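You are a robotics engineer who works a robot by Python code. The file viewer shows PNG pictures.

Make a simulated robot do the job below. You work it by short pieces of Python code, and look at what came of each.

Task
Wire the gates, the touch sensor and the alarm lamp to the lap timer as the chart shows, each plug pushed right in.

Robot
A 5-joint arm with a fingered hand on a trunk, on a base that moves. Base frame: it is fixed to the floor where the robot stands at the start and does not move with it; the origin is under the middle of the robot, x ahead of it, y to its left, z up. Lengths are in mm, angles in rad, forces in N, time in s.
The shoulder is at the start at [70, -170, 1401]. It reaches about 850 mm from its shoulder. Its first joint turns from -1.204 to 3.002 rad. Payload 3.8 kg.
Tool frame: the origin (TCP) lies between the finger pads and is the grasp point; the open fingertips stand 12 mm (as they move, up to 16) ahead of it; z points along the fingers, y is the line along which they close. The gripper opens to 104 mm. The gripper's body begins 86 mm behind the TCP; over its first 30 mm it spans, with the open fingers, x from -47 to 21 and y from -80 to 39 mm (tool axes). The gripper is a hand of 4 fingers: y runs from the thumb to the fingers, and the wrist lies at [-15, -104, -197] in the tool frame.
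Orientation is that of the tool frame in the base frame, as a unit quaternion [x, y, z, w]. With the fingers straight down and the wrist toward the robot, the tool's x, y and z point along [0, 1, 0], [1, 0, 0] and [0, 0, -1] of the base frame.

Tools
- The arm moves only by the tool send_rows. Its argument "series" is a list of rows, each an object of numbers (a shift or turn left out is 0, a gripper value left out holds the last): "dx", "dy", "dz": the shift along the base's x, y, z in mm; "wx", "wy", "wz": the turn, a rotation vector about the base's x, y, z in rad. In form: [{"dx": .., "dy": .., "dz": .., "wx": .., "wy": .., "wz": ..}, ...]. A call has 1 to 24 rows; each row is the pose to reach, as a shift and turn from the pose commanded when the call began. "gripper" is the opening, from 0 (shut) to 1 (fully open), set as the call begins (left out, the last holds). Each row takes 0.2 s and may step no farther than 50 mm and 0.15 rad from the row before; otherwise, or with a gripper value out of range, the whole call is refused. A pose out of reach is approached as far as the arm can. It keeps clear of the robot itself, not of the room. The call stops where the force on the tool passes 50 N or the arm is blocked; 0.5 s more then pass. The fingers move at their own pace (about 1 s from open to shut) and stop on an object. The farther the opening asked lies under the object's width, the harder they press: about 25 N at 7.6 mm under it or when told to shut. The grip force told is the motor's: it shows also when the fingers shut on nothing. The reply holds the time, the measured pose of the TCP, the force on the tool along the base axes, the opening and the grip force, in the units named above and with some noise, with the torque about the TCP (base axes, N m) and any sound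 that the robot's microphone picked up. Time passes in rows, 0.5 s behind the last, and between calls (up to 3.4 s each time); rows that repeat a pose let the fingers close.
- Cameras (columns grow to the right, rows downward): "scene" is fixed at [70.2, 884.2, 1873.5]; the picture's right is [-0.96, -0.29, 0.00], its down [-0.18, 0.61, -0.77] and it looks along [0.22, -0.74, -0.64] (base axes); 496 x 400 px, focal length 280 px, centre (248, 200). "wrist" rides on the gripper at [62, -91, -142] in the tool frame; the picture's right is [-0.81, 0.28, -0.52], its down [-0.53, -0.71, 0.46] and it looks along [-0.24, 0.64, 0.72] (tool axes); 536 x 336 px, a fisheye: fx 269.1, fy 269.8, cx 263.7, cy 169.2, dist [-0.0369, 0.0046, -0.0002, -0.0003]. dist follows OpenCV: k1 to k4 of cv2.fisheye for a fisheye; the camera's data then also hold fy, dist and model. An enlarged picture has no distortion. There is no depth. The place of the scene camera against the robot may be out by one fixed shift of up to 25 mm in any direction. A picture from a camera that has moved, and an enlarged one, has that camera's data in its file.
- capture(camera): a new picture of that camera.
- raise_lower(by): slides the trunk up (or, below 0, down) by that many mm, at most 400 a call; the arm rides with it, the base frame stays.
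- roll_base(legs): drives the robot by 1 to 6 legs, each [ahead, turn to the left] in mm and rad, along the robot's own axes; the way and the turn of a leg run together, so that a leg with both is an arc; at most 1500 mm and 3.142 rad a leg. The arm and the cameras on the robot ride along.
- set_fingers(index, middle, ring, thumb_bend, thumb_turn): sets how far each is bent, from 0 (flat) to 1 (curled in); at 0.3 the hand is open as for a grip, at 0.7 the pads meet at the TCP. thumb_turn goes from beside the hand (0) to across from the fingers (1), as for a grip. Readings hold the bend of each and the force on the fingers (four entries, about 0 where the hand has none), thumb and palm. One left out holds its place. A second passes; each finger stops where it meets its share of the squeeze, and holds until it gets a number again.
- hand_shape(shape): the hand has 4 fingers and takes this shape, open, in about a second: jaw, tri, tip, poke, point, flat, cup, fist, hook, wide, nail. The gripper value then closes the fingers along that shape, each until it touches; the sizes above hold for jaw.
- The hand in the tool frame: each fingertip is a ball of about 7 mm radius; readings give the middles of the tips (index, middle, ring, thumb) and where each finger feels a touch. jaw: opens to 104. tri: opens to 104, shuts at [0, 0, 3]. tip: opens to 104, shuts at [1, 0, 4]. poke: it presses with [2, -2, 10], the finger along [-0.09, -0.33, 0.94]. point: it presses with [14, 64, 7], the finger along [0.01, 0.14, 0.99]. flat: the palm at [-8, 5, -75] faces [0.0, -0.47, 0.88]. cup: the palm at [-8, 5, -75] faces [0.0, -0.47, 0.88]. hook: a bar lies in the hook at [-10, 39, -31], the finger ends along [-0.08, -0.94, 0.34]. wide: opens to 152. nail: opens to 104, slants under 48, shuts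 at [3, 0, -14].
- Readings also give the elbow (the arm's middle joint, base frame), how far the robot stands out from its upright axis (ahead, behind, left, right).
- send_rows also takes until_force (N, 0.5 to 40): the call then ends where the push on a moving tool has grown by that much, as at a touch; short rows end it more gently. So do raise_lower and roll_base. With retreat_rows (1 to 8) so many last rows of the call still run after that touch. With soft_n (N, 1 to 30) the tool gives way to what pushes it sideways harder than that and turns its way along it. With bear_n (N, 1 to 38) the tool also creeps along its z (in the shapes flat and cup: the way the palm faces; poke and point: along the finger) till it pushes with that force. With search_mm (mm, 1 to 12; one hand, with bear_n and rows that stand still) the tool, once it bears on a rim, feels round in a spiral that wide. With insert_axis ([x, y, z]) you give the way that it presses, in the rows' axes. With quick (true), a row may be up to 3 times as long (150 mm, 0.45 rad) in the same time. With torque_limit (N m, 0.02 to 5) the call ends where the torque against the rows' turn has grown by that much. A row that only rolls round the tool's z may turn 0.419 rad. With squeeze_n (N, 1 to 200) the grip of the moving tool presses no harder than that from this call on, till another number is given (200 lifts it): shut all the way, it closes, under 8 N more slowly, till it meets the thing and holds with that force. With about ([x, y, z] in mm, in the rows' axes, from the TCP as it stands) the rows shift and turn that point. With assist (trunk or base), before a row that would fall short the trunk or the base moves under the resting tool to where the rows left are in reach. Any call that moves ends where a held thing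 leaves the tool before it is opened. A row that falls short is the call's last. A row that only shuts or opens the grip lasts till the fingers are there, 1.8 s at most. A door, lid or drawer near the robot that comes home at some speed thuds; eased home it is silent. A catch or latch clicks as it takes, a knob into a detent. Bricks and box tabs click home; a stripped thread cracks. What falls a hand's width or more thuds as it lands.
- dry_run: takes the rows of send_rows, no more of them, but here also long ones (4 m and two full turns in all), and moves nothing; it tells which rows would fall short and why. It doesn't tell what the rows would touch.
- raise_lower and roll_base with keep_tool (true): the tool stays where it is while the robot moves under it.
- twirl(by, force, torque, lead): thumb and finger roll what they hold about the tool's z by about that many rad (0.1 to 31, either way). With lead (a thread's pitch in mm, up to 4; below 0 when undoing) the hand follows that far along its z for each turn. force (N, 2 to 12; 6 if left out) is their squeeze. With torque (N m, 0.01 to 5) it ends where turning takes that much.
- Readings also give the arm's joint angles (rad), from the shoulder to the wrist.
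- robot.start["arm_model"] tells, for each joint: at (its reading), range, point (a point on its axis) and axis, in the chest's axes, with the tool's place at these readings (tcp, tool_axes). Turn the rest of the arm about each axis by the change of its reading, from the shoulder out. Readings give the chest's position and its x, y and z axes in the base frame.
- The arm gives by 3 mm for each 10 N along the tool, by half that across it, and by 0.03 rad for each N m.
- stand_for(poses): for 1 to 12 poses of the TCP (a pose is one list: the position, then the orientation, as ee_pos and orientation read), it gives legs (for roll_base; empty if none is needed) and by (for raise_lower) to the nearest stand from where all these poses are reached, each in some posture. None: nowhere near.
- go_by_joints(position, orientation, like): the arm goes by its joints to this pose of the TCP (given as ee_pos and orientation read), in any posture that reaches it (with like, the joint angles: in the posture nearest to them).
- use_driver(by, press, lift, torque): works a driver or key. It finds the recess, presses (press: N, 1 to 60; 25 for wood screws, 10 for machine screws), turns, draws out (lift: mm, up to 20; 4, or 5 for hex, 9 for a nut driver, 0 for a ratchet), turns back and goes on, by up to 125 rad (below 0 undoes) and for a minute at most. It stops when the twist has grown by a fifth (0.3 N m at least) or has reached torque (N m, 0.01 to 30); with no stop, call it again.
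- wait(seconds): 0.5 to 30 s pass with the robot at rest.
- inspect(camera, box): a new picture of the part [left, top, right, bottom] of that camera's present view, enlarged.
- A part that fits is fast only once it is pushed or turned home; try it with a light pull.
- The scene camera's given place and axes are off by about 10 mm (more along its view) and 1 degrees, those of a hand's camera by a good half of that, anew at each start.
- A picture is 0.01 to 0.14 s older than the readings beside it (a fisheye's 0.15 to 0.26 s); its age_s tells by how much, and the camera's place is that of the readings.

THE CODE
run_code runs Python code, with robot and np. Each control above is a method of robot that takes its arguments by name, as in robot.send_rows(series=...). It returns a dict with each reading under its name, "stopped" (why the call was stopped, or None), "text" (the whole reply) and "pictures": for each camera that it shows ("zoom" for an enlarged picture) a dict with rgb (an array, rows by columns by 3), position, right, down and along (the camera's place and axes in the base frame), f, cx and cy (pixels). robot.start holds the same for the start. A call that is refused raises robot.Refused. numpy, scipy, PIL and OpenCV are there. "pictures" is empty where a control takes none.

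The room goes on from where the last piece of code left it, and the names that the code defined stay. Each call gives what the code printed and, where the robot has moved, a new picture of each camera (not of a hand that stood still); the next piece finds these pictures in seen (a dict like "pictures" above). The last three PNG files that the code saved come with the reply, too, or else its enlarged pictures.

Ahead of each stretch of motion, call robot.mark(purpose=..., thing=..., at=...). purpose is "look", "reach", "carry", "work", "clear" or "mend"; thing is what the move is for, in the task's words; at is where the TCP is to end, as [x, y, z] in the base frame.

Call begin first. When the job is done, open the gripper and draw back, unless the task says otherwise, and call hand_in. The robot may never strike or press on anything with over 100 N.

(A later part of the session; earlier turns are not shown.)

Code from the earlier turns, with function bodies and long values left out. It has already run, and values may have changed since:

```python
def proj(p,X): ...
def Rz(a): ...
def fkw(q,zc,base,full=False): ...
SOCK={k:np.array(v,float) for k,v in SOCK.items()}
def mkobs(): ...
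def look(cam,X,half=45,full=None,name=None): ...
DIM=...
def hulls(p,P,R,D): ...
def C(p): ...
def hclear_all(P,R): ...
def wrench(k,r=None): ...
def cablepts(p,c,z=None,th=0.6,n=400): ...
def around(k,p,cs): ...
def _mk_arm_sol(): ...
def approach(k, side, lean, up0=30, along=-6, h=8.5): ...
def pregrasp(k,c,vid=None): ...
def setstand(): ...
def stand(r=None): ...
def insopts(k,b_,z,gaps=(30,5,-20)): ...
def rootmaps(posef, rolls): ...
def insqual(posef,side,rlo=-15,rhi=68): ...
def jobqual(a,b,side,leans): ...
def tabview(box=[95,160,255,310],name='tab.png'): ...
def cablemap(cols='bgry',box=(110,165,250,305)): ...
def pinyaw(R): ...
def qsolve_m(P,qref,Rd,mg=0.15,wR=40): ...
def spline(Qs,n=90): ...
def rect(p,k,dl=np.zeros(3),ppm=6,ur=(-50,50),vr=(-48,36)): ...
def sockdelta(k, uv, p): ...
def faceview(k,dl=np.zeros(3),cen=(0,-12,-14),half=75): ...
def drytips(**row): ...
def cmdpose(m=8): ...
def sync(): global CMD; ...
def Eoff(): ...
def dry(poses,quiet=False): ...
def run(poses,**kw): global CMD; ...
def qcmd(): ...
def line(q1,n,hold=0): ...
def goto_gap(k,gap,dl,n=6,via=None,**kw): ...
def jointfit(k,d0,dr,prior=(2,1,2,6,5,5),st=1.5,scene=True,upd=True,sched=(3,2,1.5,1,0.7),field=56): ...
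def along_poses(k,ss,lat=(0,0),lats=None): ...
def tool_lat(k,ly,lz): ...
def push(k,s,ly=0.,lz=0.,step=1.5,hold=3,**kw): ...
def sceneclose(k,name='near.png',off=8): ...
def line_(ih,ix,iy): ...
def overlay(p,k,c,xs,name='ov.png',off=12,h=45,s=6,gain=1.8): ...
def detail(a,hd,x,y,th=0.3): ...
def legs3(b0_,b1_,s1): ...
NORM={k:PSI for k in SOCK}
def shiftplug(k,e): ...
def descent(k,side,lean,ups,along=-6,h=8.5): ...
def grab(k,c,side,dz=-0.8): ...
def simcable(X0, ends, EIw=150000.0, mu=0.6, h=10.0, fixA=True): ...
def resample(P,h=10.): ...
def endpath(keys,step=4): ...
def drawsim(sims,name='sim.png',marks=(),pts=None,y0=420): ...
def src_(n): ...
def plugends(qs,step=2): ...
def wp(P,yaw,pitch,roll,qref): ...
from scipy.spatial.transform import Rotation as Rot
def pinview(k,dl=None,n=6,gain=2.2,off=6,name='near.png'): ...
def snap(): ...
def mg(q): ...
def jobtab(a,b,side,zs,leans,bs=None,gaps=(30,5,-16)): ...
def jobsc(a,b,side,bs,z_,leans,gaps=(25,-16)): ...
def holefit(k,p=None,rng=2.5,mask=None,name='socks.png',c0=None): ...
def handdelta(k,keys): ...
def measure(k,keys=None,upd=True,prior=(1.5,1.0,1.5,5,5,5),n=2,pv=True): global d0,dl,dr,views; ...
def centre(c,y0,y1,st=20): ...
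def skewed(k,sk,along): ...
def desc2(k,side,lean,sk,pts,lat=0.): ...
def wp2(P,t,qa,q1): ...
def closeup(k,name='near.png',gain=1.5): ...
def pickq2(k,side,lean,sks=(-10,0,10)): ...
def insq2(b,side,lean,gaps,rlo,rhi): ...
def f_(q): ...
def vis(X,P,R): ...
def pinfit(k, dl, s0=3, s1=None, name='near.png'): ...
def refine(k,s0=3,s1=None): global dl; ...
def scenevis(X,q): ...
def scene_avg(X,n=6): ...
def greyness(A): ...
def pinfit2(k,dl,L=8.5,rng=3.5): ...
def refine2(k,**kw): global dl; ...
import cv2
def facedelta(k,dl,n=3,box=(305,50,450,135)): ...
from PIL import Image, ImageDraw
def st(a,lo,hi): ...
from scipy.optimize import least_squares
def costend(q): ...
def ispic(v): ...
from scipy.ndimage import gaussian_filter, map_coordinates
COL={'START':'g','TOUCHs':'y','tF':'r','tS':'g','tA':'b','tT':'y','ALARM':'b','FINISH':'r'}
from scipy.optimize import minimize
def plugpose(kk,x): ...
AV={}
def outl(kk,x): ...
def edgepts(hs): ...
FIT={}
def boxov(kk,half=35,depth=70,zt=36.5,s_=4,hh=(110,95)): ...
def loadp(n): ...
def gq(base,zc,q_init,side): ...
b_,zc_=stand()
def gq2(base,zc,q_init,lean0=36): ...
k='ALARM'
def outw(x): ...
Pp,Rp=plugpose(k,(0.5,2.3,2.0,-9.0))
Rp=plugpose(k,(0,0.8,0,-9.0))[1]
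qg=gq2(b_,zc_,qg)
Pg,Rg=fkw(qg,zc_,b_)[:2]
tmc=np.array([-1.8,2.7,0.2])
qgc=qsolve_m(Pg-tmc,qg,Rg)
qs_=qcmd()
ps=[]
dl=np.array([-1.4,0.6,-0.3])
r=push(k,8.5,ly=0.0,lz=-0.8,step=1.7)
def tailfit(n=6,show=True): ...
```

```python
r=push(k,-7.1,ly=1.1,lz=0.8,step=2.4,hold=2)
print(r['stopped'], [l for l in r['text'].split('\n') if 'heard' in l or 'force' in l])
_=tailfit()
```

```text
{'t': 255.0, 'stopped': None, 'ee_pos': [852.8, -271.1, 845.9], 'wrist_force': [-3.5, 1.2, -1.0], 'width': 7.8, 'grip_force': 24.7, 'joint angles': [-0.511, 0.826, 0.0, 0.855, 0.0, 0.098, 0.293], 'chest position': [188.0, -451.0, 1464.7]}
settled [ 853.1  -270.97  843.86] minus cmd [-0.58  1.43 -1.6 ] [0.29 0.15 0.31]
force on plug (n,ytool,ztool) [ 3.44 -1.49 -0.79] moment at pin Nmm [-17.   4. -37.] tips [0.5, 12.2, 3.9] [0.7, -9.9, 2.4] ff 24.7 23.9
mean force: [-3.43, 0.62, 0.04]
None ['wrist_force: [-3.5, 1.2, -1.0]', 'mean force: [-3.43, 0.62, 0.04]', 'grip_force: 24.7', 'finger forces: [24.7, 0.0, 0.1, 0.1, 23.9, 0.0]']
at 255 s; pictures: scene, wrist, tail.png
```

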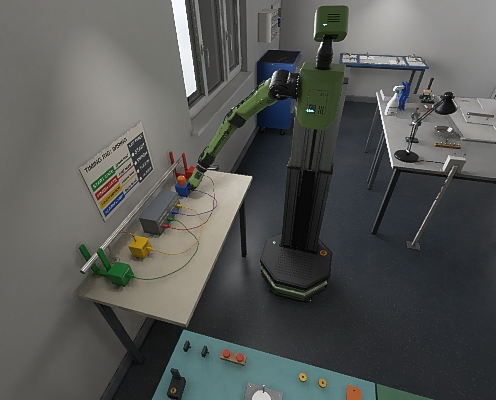

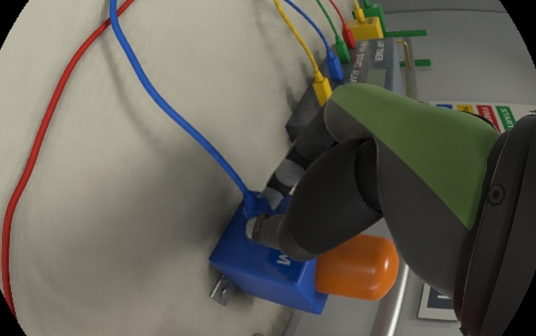

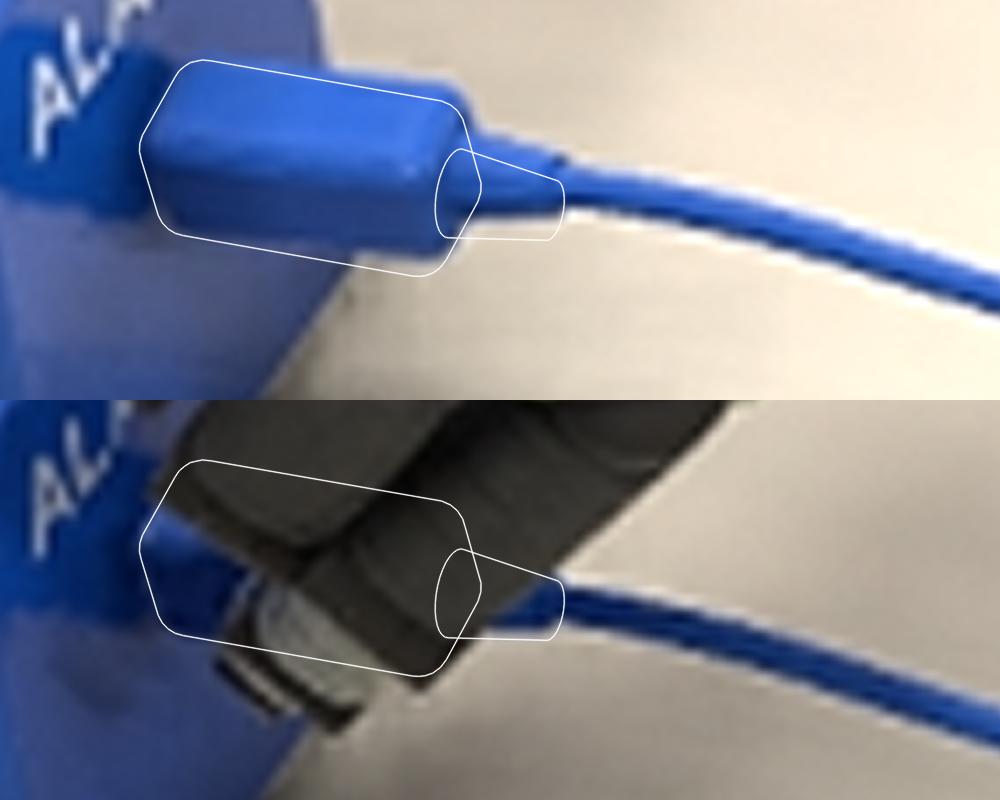

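```python
b_,zc_=stand()
Pc,Rc=CMD[0].copy(),CMD[1].copy(); tz=Rc[:,2]
P1=Pc+np.array([-0.6,0.6,0]); qa=qsolve_m(P1,qcmd(),Rc)
ps=[fkw(qa,zc_,b_)[:2]]*2
qq=qa.copy(); mx=0
for s in [4,13,27,44,63,83,102,119,132,140,143]:
    qq=qsolve_m(P1-tz*s,qq,Rc,mg=0.15); Pn,Rn=fkw(qq,zc_,b_)[:2]
    stp=Rot.from_matrix(Rn@ps[-1][1].T).magnitude(); mx=max(mx,stp)
    print(s,np.round(Pn,1),np.round(Rc.T@(Pn-P1),1),np.round(qq,2),round(stp,3),np.round(np.min(hclear_all(Pn,Rn)),1))
    ps.append((Pn,Rn))
dry(ps); print(mx)
```

```text
4 [ 850.8 -271.4  848.7] [-0.  0. -4.] [-0.53  0.83  0.9   0.06  0.31] 0.007 2.4
13 [ 845.7 -270.6  856. ] [ -0.    0.  -12.9] [-0.58  0.86  0.97  0.02  0.35] 0.016 3.4
27 [ 837.7 -269.2  867.4] [ -0.    0.1 -26.9] [-0.65  0.9   1.08 -0.05  0.41] 0.023 6.7
44 [ 828.1 -267.6  881.2] [ -0.1   0.2 -43.8] [-0.73  0.96  1.2  -0.13  0.49] 0.028 17.0
63 [ 817.2 -265.8  896.6] [ -0.1   0.3 -62.7] [-0.81  1.03  1.32 -0.22  0.59] 0.033 30.8
83 [ 805.8 -263.8  912.8] [ -0.    0.5 -82.6] [-0.89  1.11  1.43 -0.32  0.69] 0.038 45.9
102 [ 794.9 -262.   928.1] [   0.1    0.6 -101.5] [-0.97  1.19  1.54 -0.42  0.79] 0.042 60.5
119 [ 785.2 -260.   941.4] [   0.4    1.1 -118.1] [-1.    1.23  1.64 -0.59  0.84] 0.07 74.1
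132 [ 777.6 -258.6  951.7] [   0.6    1.4 -131. ] [-1.    1.24  1.72 -0.72  0.85] 0.062 85.2
140 [ 772.9 -257.7  958.1] [   0.8    1.6 -138.9] [-1.    1.25  1.76 -0.79  0.85] 0.032 92.3
143 [ 771.2 -257.4  960.5] [   0.8    1.6 -141.9] [-1.    1.25  1.77 -0.82  0.85] 0.011 95.0
13 rows: every row is in reach
0.07003359043267866
at 255 s; pictures: scene, wrist
```

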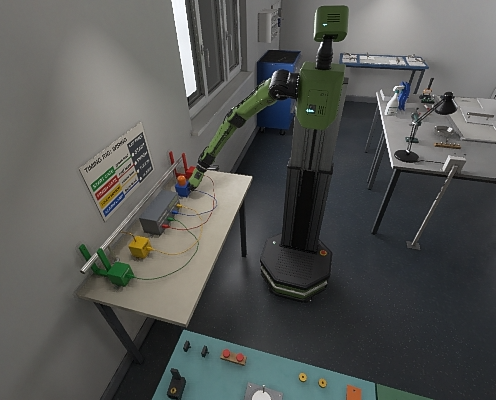

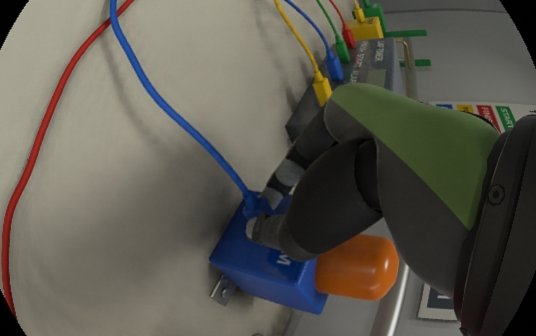

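```python
robot.mark(purpose='clear',thing='blue plug at the alarm lamp',at=[float(v) for v in ps[-1][0]])
r=run(ps,gripper=0.36)
print(r['stopped'], [l for l in r['text'].split('\n') if 'heard' in l or 'force' in l])
AV_old=dict(AV); FIT_old=dict(FIT)
for kk in COL:
    X=np.array(SOCK[kk])-Rz(NORM[kk])[:,0]*15
    acc_=[]
    for i in range(5):
        p_=look('scene',X,22); acc_.append(p_['rgb'].astype(float))
    AV[kk]=(p_,np.mean(acc_,0))
tl=[]
for kk in COL:
    p_,im_=AV[kk]; g_=gaussian_filter(im_,(0.6,0.6,0))
    def sc(x):
        P_,N_,L_=edgepts(outl(kk,x))
        a=np.stack([map_coordinates(g_[...,c],(P_+0.7*N_).T[::-1],order=1) for c in range(3)],1)
        b=np.stack([map_coordinates(g_[...,c],(P_-0.7*N_).T[::-1],order=1) for c in range(3)],1)
        return -(np.linalg.norm(a-b,axis=1)*L_).sum()/L_.sum()
    bst=None
    for yw in (-2,0,2):
        x0=np.array([0.5,yw,0,FIT_old[kk][3]],float)
        o=minimize(lambda x:sc(x)+0.01*x[2]**2+0.003*x[1]**2,x0,method='Nelder-Mead',options=dict(initial_simplex=np.vstack([x0,x0+np.diag([0.8,2,2,8])]),maxfev=200))
        if bst is None or o.fun<bst.fun: bst=o
    FIT[kk]=bst.x; print(kk,np.round(bst.x,2),'was',np.round(FIT_old[kk],2))
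    hs=outl(kk,(0.65,0,-0.8,bst.x[3])); cc=np.vstack(hs).mean(0).astype(int); hh=56; s_=4
    t_=cv2.resize(np.clip(im_[cc[1]-hh:cc[1]+hh,cc[0]-hh:cc[0]+hh]*1.4,0,255).astype(np.uint8),None,fx=s_,fy=s_,interpolation=cv2.INTER_CUBIC)
    for h in hs: cv2.polylines(t_,[np.int32(((h-cc+hh+0.5)*s_-0.5)*16)],True,(255,255,255),1,cv2.LINE_AA,4)
    tl.append(t_)
Image.fromarray(np.vstack([np.hstack(tl[:4]),np.hstack(tl[4:])])).save('fits8.png')
tabview(box=[70,110,260,330])
```

```text
{'t': 259.0, 'stopped': None, 'ee_pos': [770.8, -255.9, 960.0], 'wrist_force': [0.2, -0.1, 0.9], 'width': 39.4, 'grip_force': 0.0, 'joint angles': [-1.007, 1.258, 0.0, 1.775, 0.0, -0.82, 0.864], 'chest position': [189.8, -450.2, 1465.4]}
settled [ 769.66 -253.77  959.5 ] minus cmd [-1.54  3.63 -0.97] [ 0.06  0.05 -0.  ]
None ['wrist_force: [0.2, -0.1, 0.9]', 'grip_force: 0.0', 'finger forces: [0.0, 0.0, 0.0, 0.1, 0.0, 0.1]']
START [  0.4    0.5   -0.74 -44.44] was [  0.31   0.67  -1.13 -46.07]
TOUCHs [ 0.55  0.11  0.47 34.98] was [ 0.58  0.08  0.51 34.88]
tF [ 0.61 -0.62 -0.45 16.48] was [ 0.7  -1.03 -0.06 15.58]
tS [ 0.67  1.15 -1.61 -0.03] was [ 0.88  0.6  -1.01 -1.47]
tA [ 0.67 -0.57 -0.77  4.61] was [ 0.59 -0.15 -1.19  3.92]
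tT [ 0.55 -0.06 -1.03  2.75] was [ 0.62 -0.24 -0.86  2.38]
ALARM [ 0.73 -0.09  0.3  -9.8 ] was [ 1.14  2.6   1.39 -9.29]
FINISH [-4.49 -8.31  7.2   1.06] was [  0.82  -0.9   -0.52 -23.48]
at 259 s; pictures: scene, wrist, fits8.png, tab.png
```

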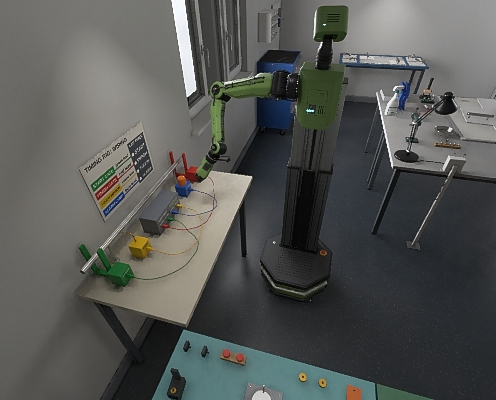

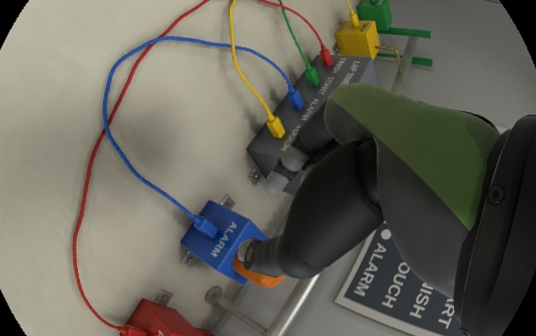

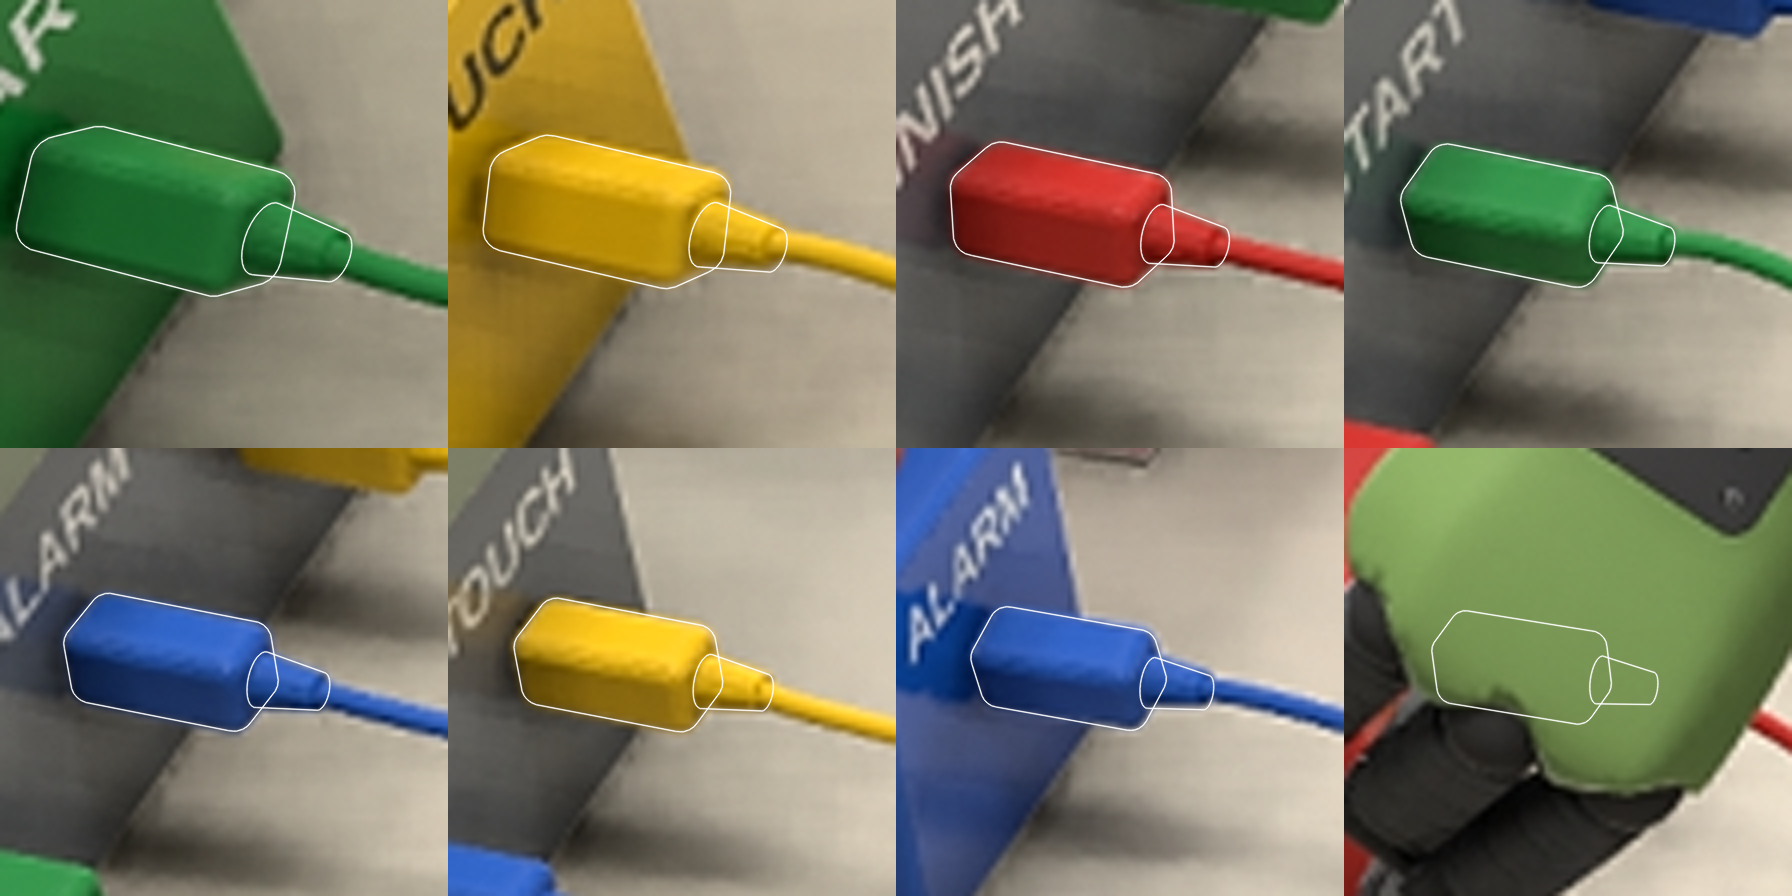

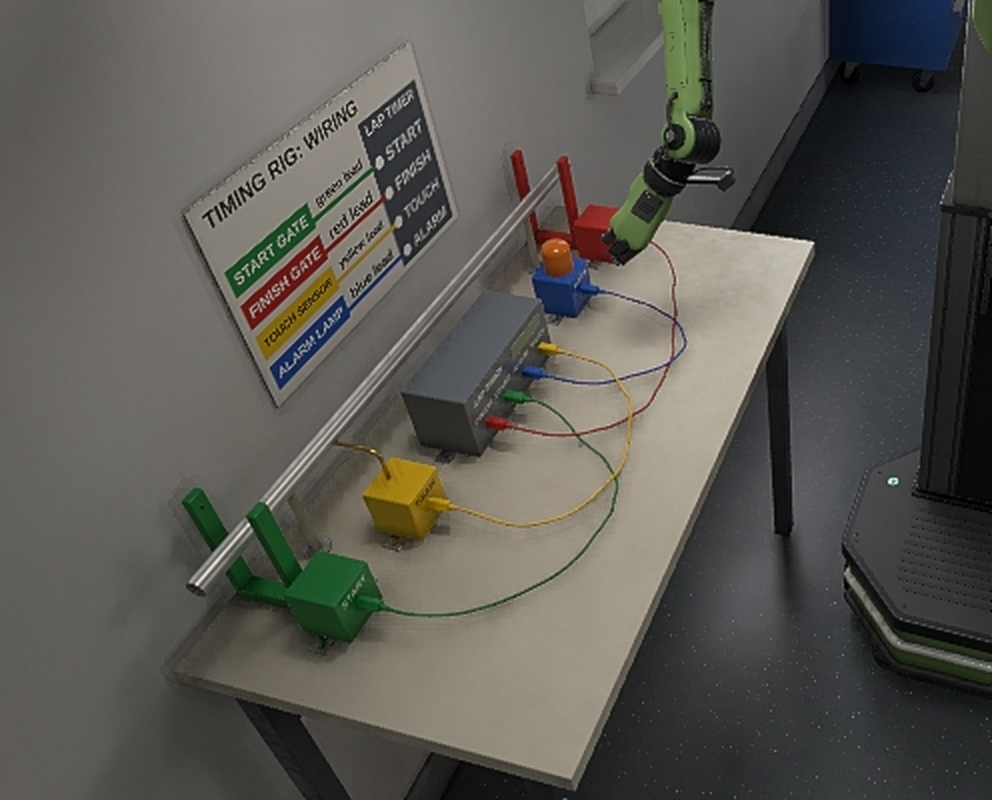

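```python
z1=robot.inspect(camera='wrist',box=[90,276,190,336])
Image.fromarray(z1['pictures']['zoom']['rgb']).save('fin.png')
z2=robot.inspect(camera='wrist',box=[240,20,390,170])
Image.fromarray(z2['pictures']['zoom']['rgb']).save('tim.png')
```

```text
at 259 s; pictures: fin.png, tim.png
```

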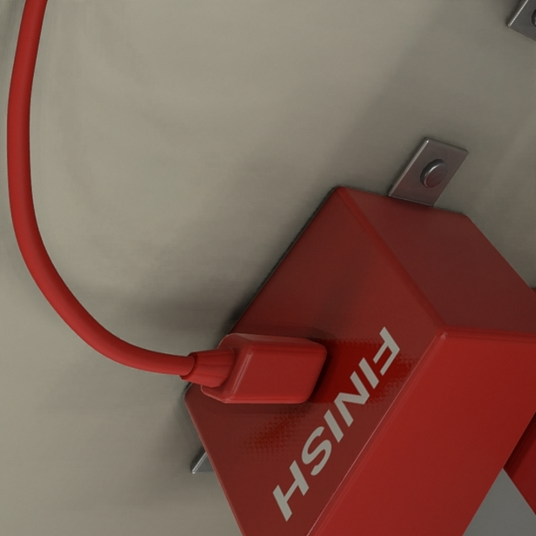

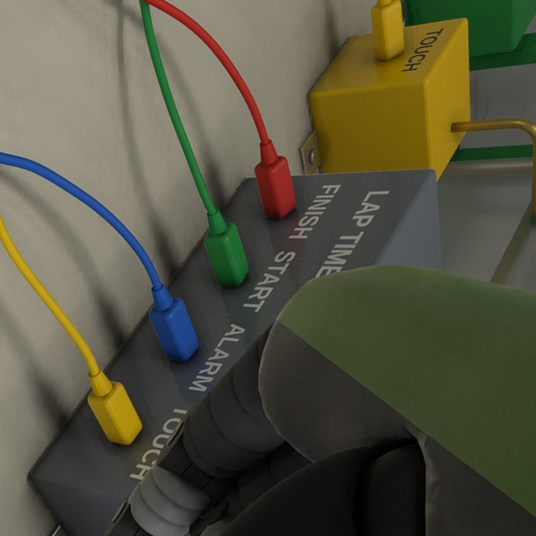

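Request:
hand_in()

```text
Handed in.
```

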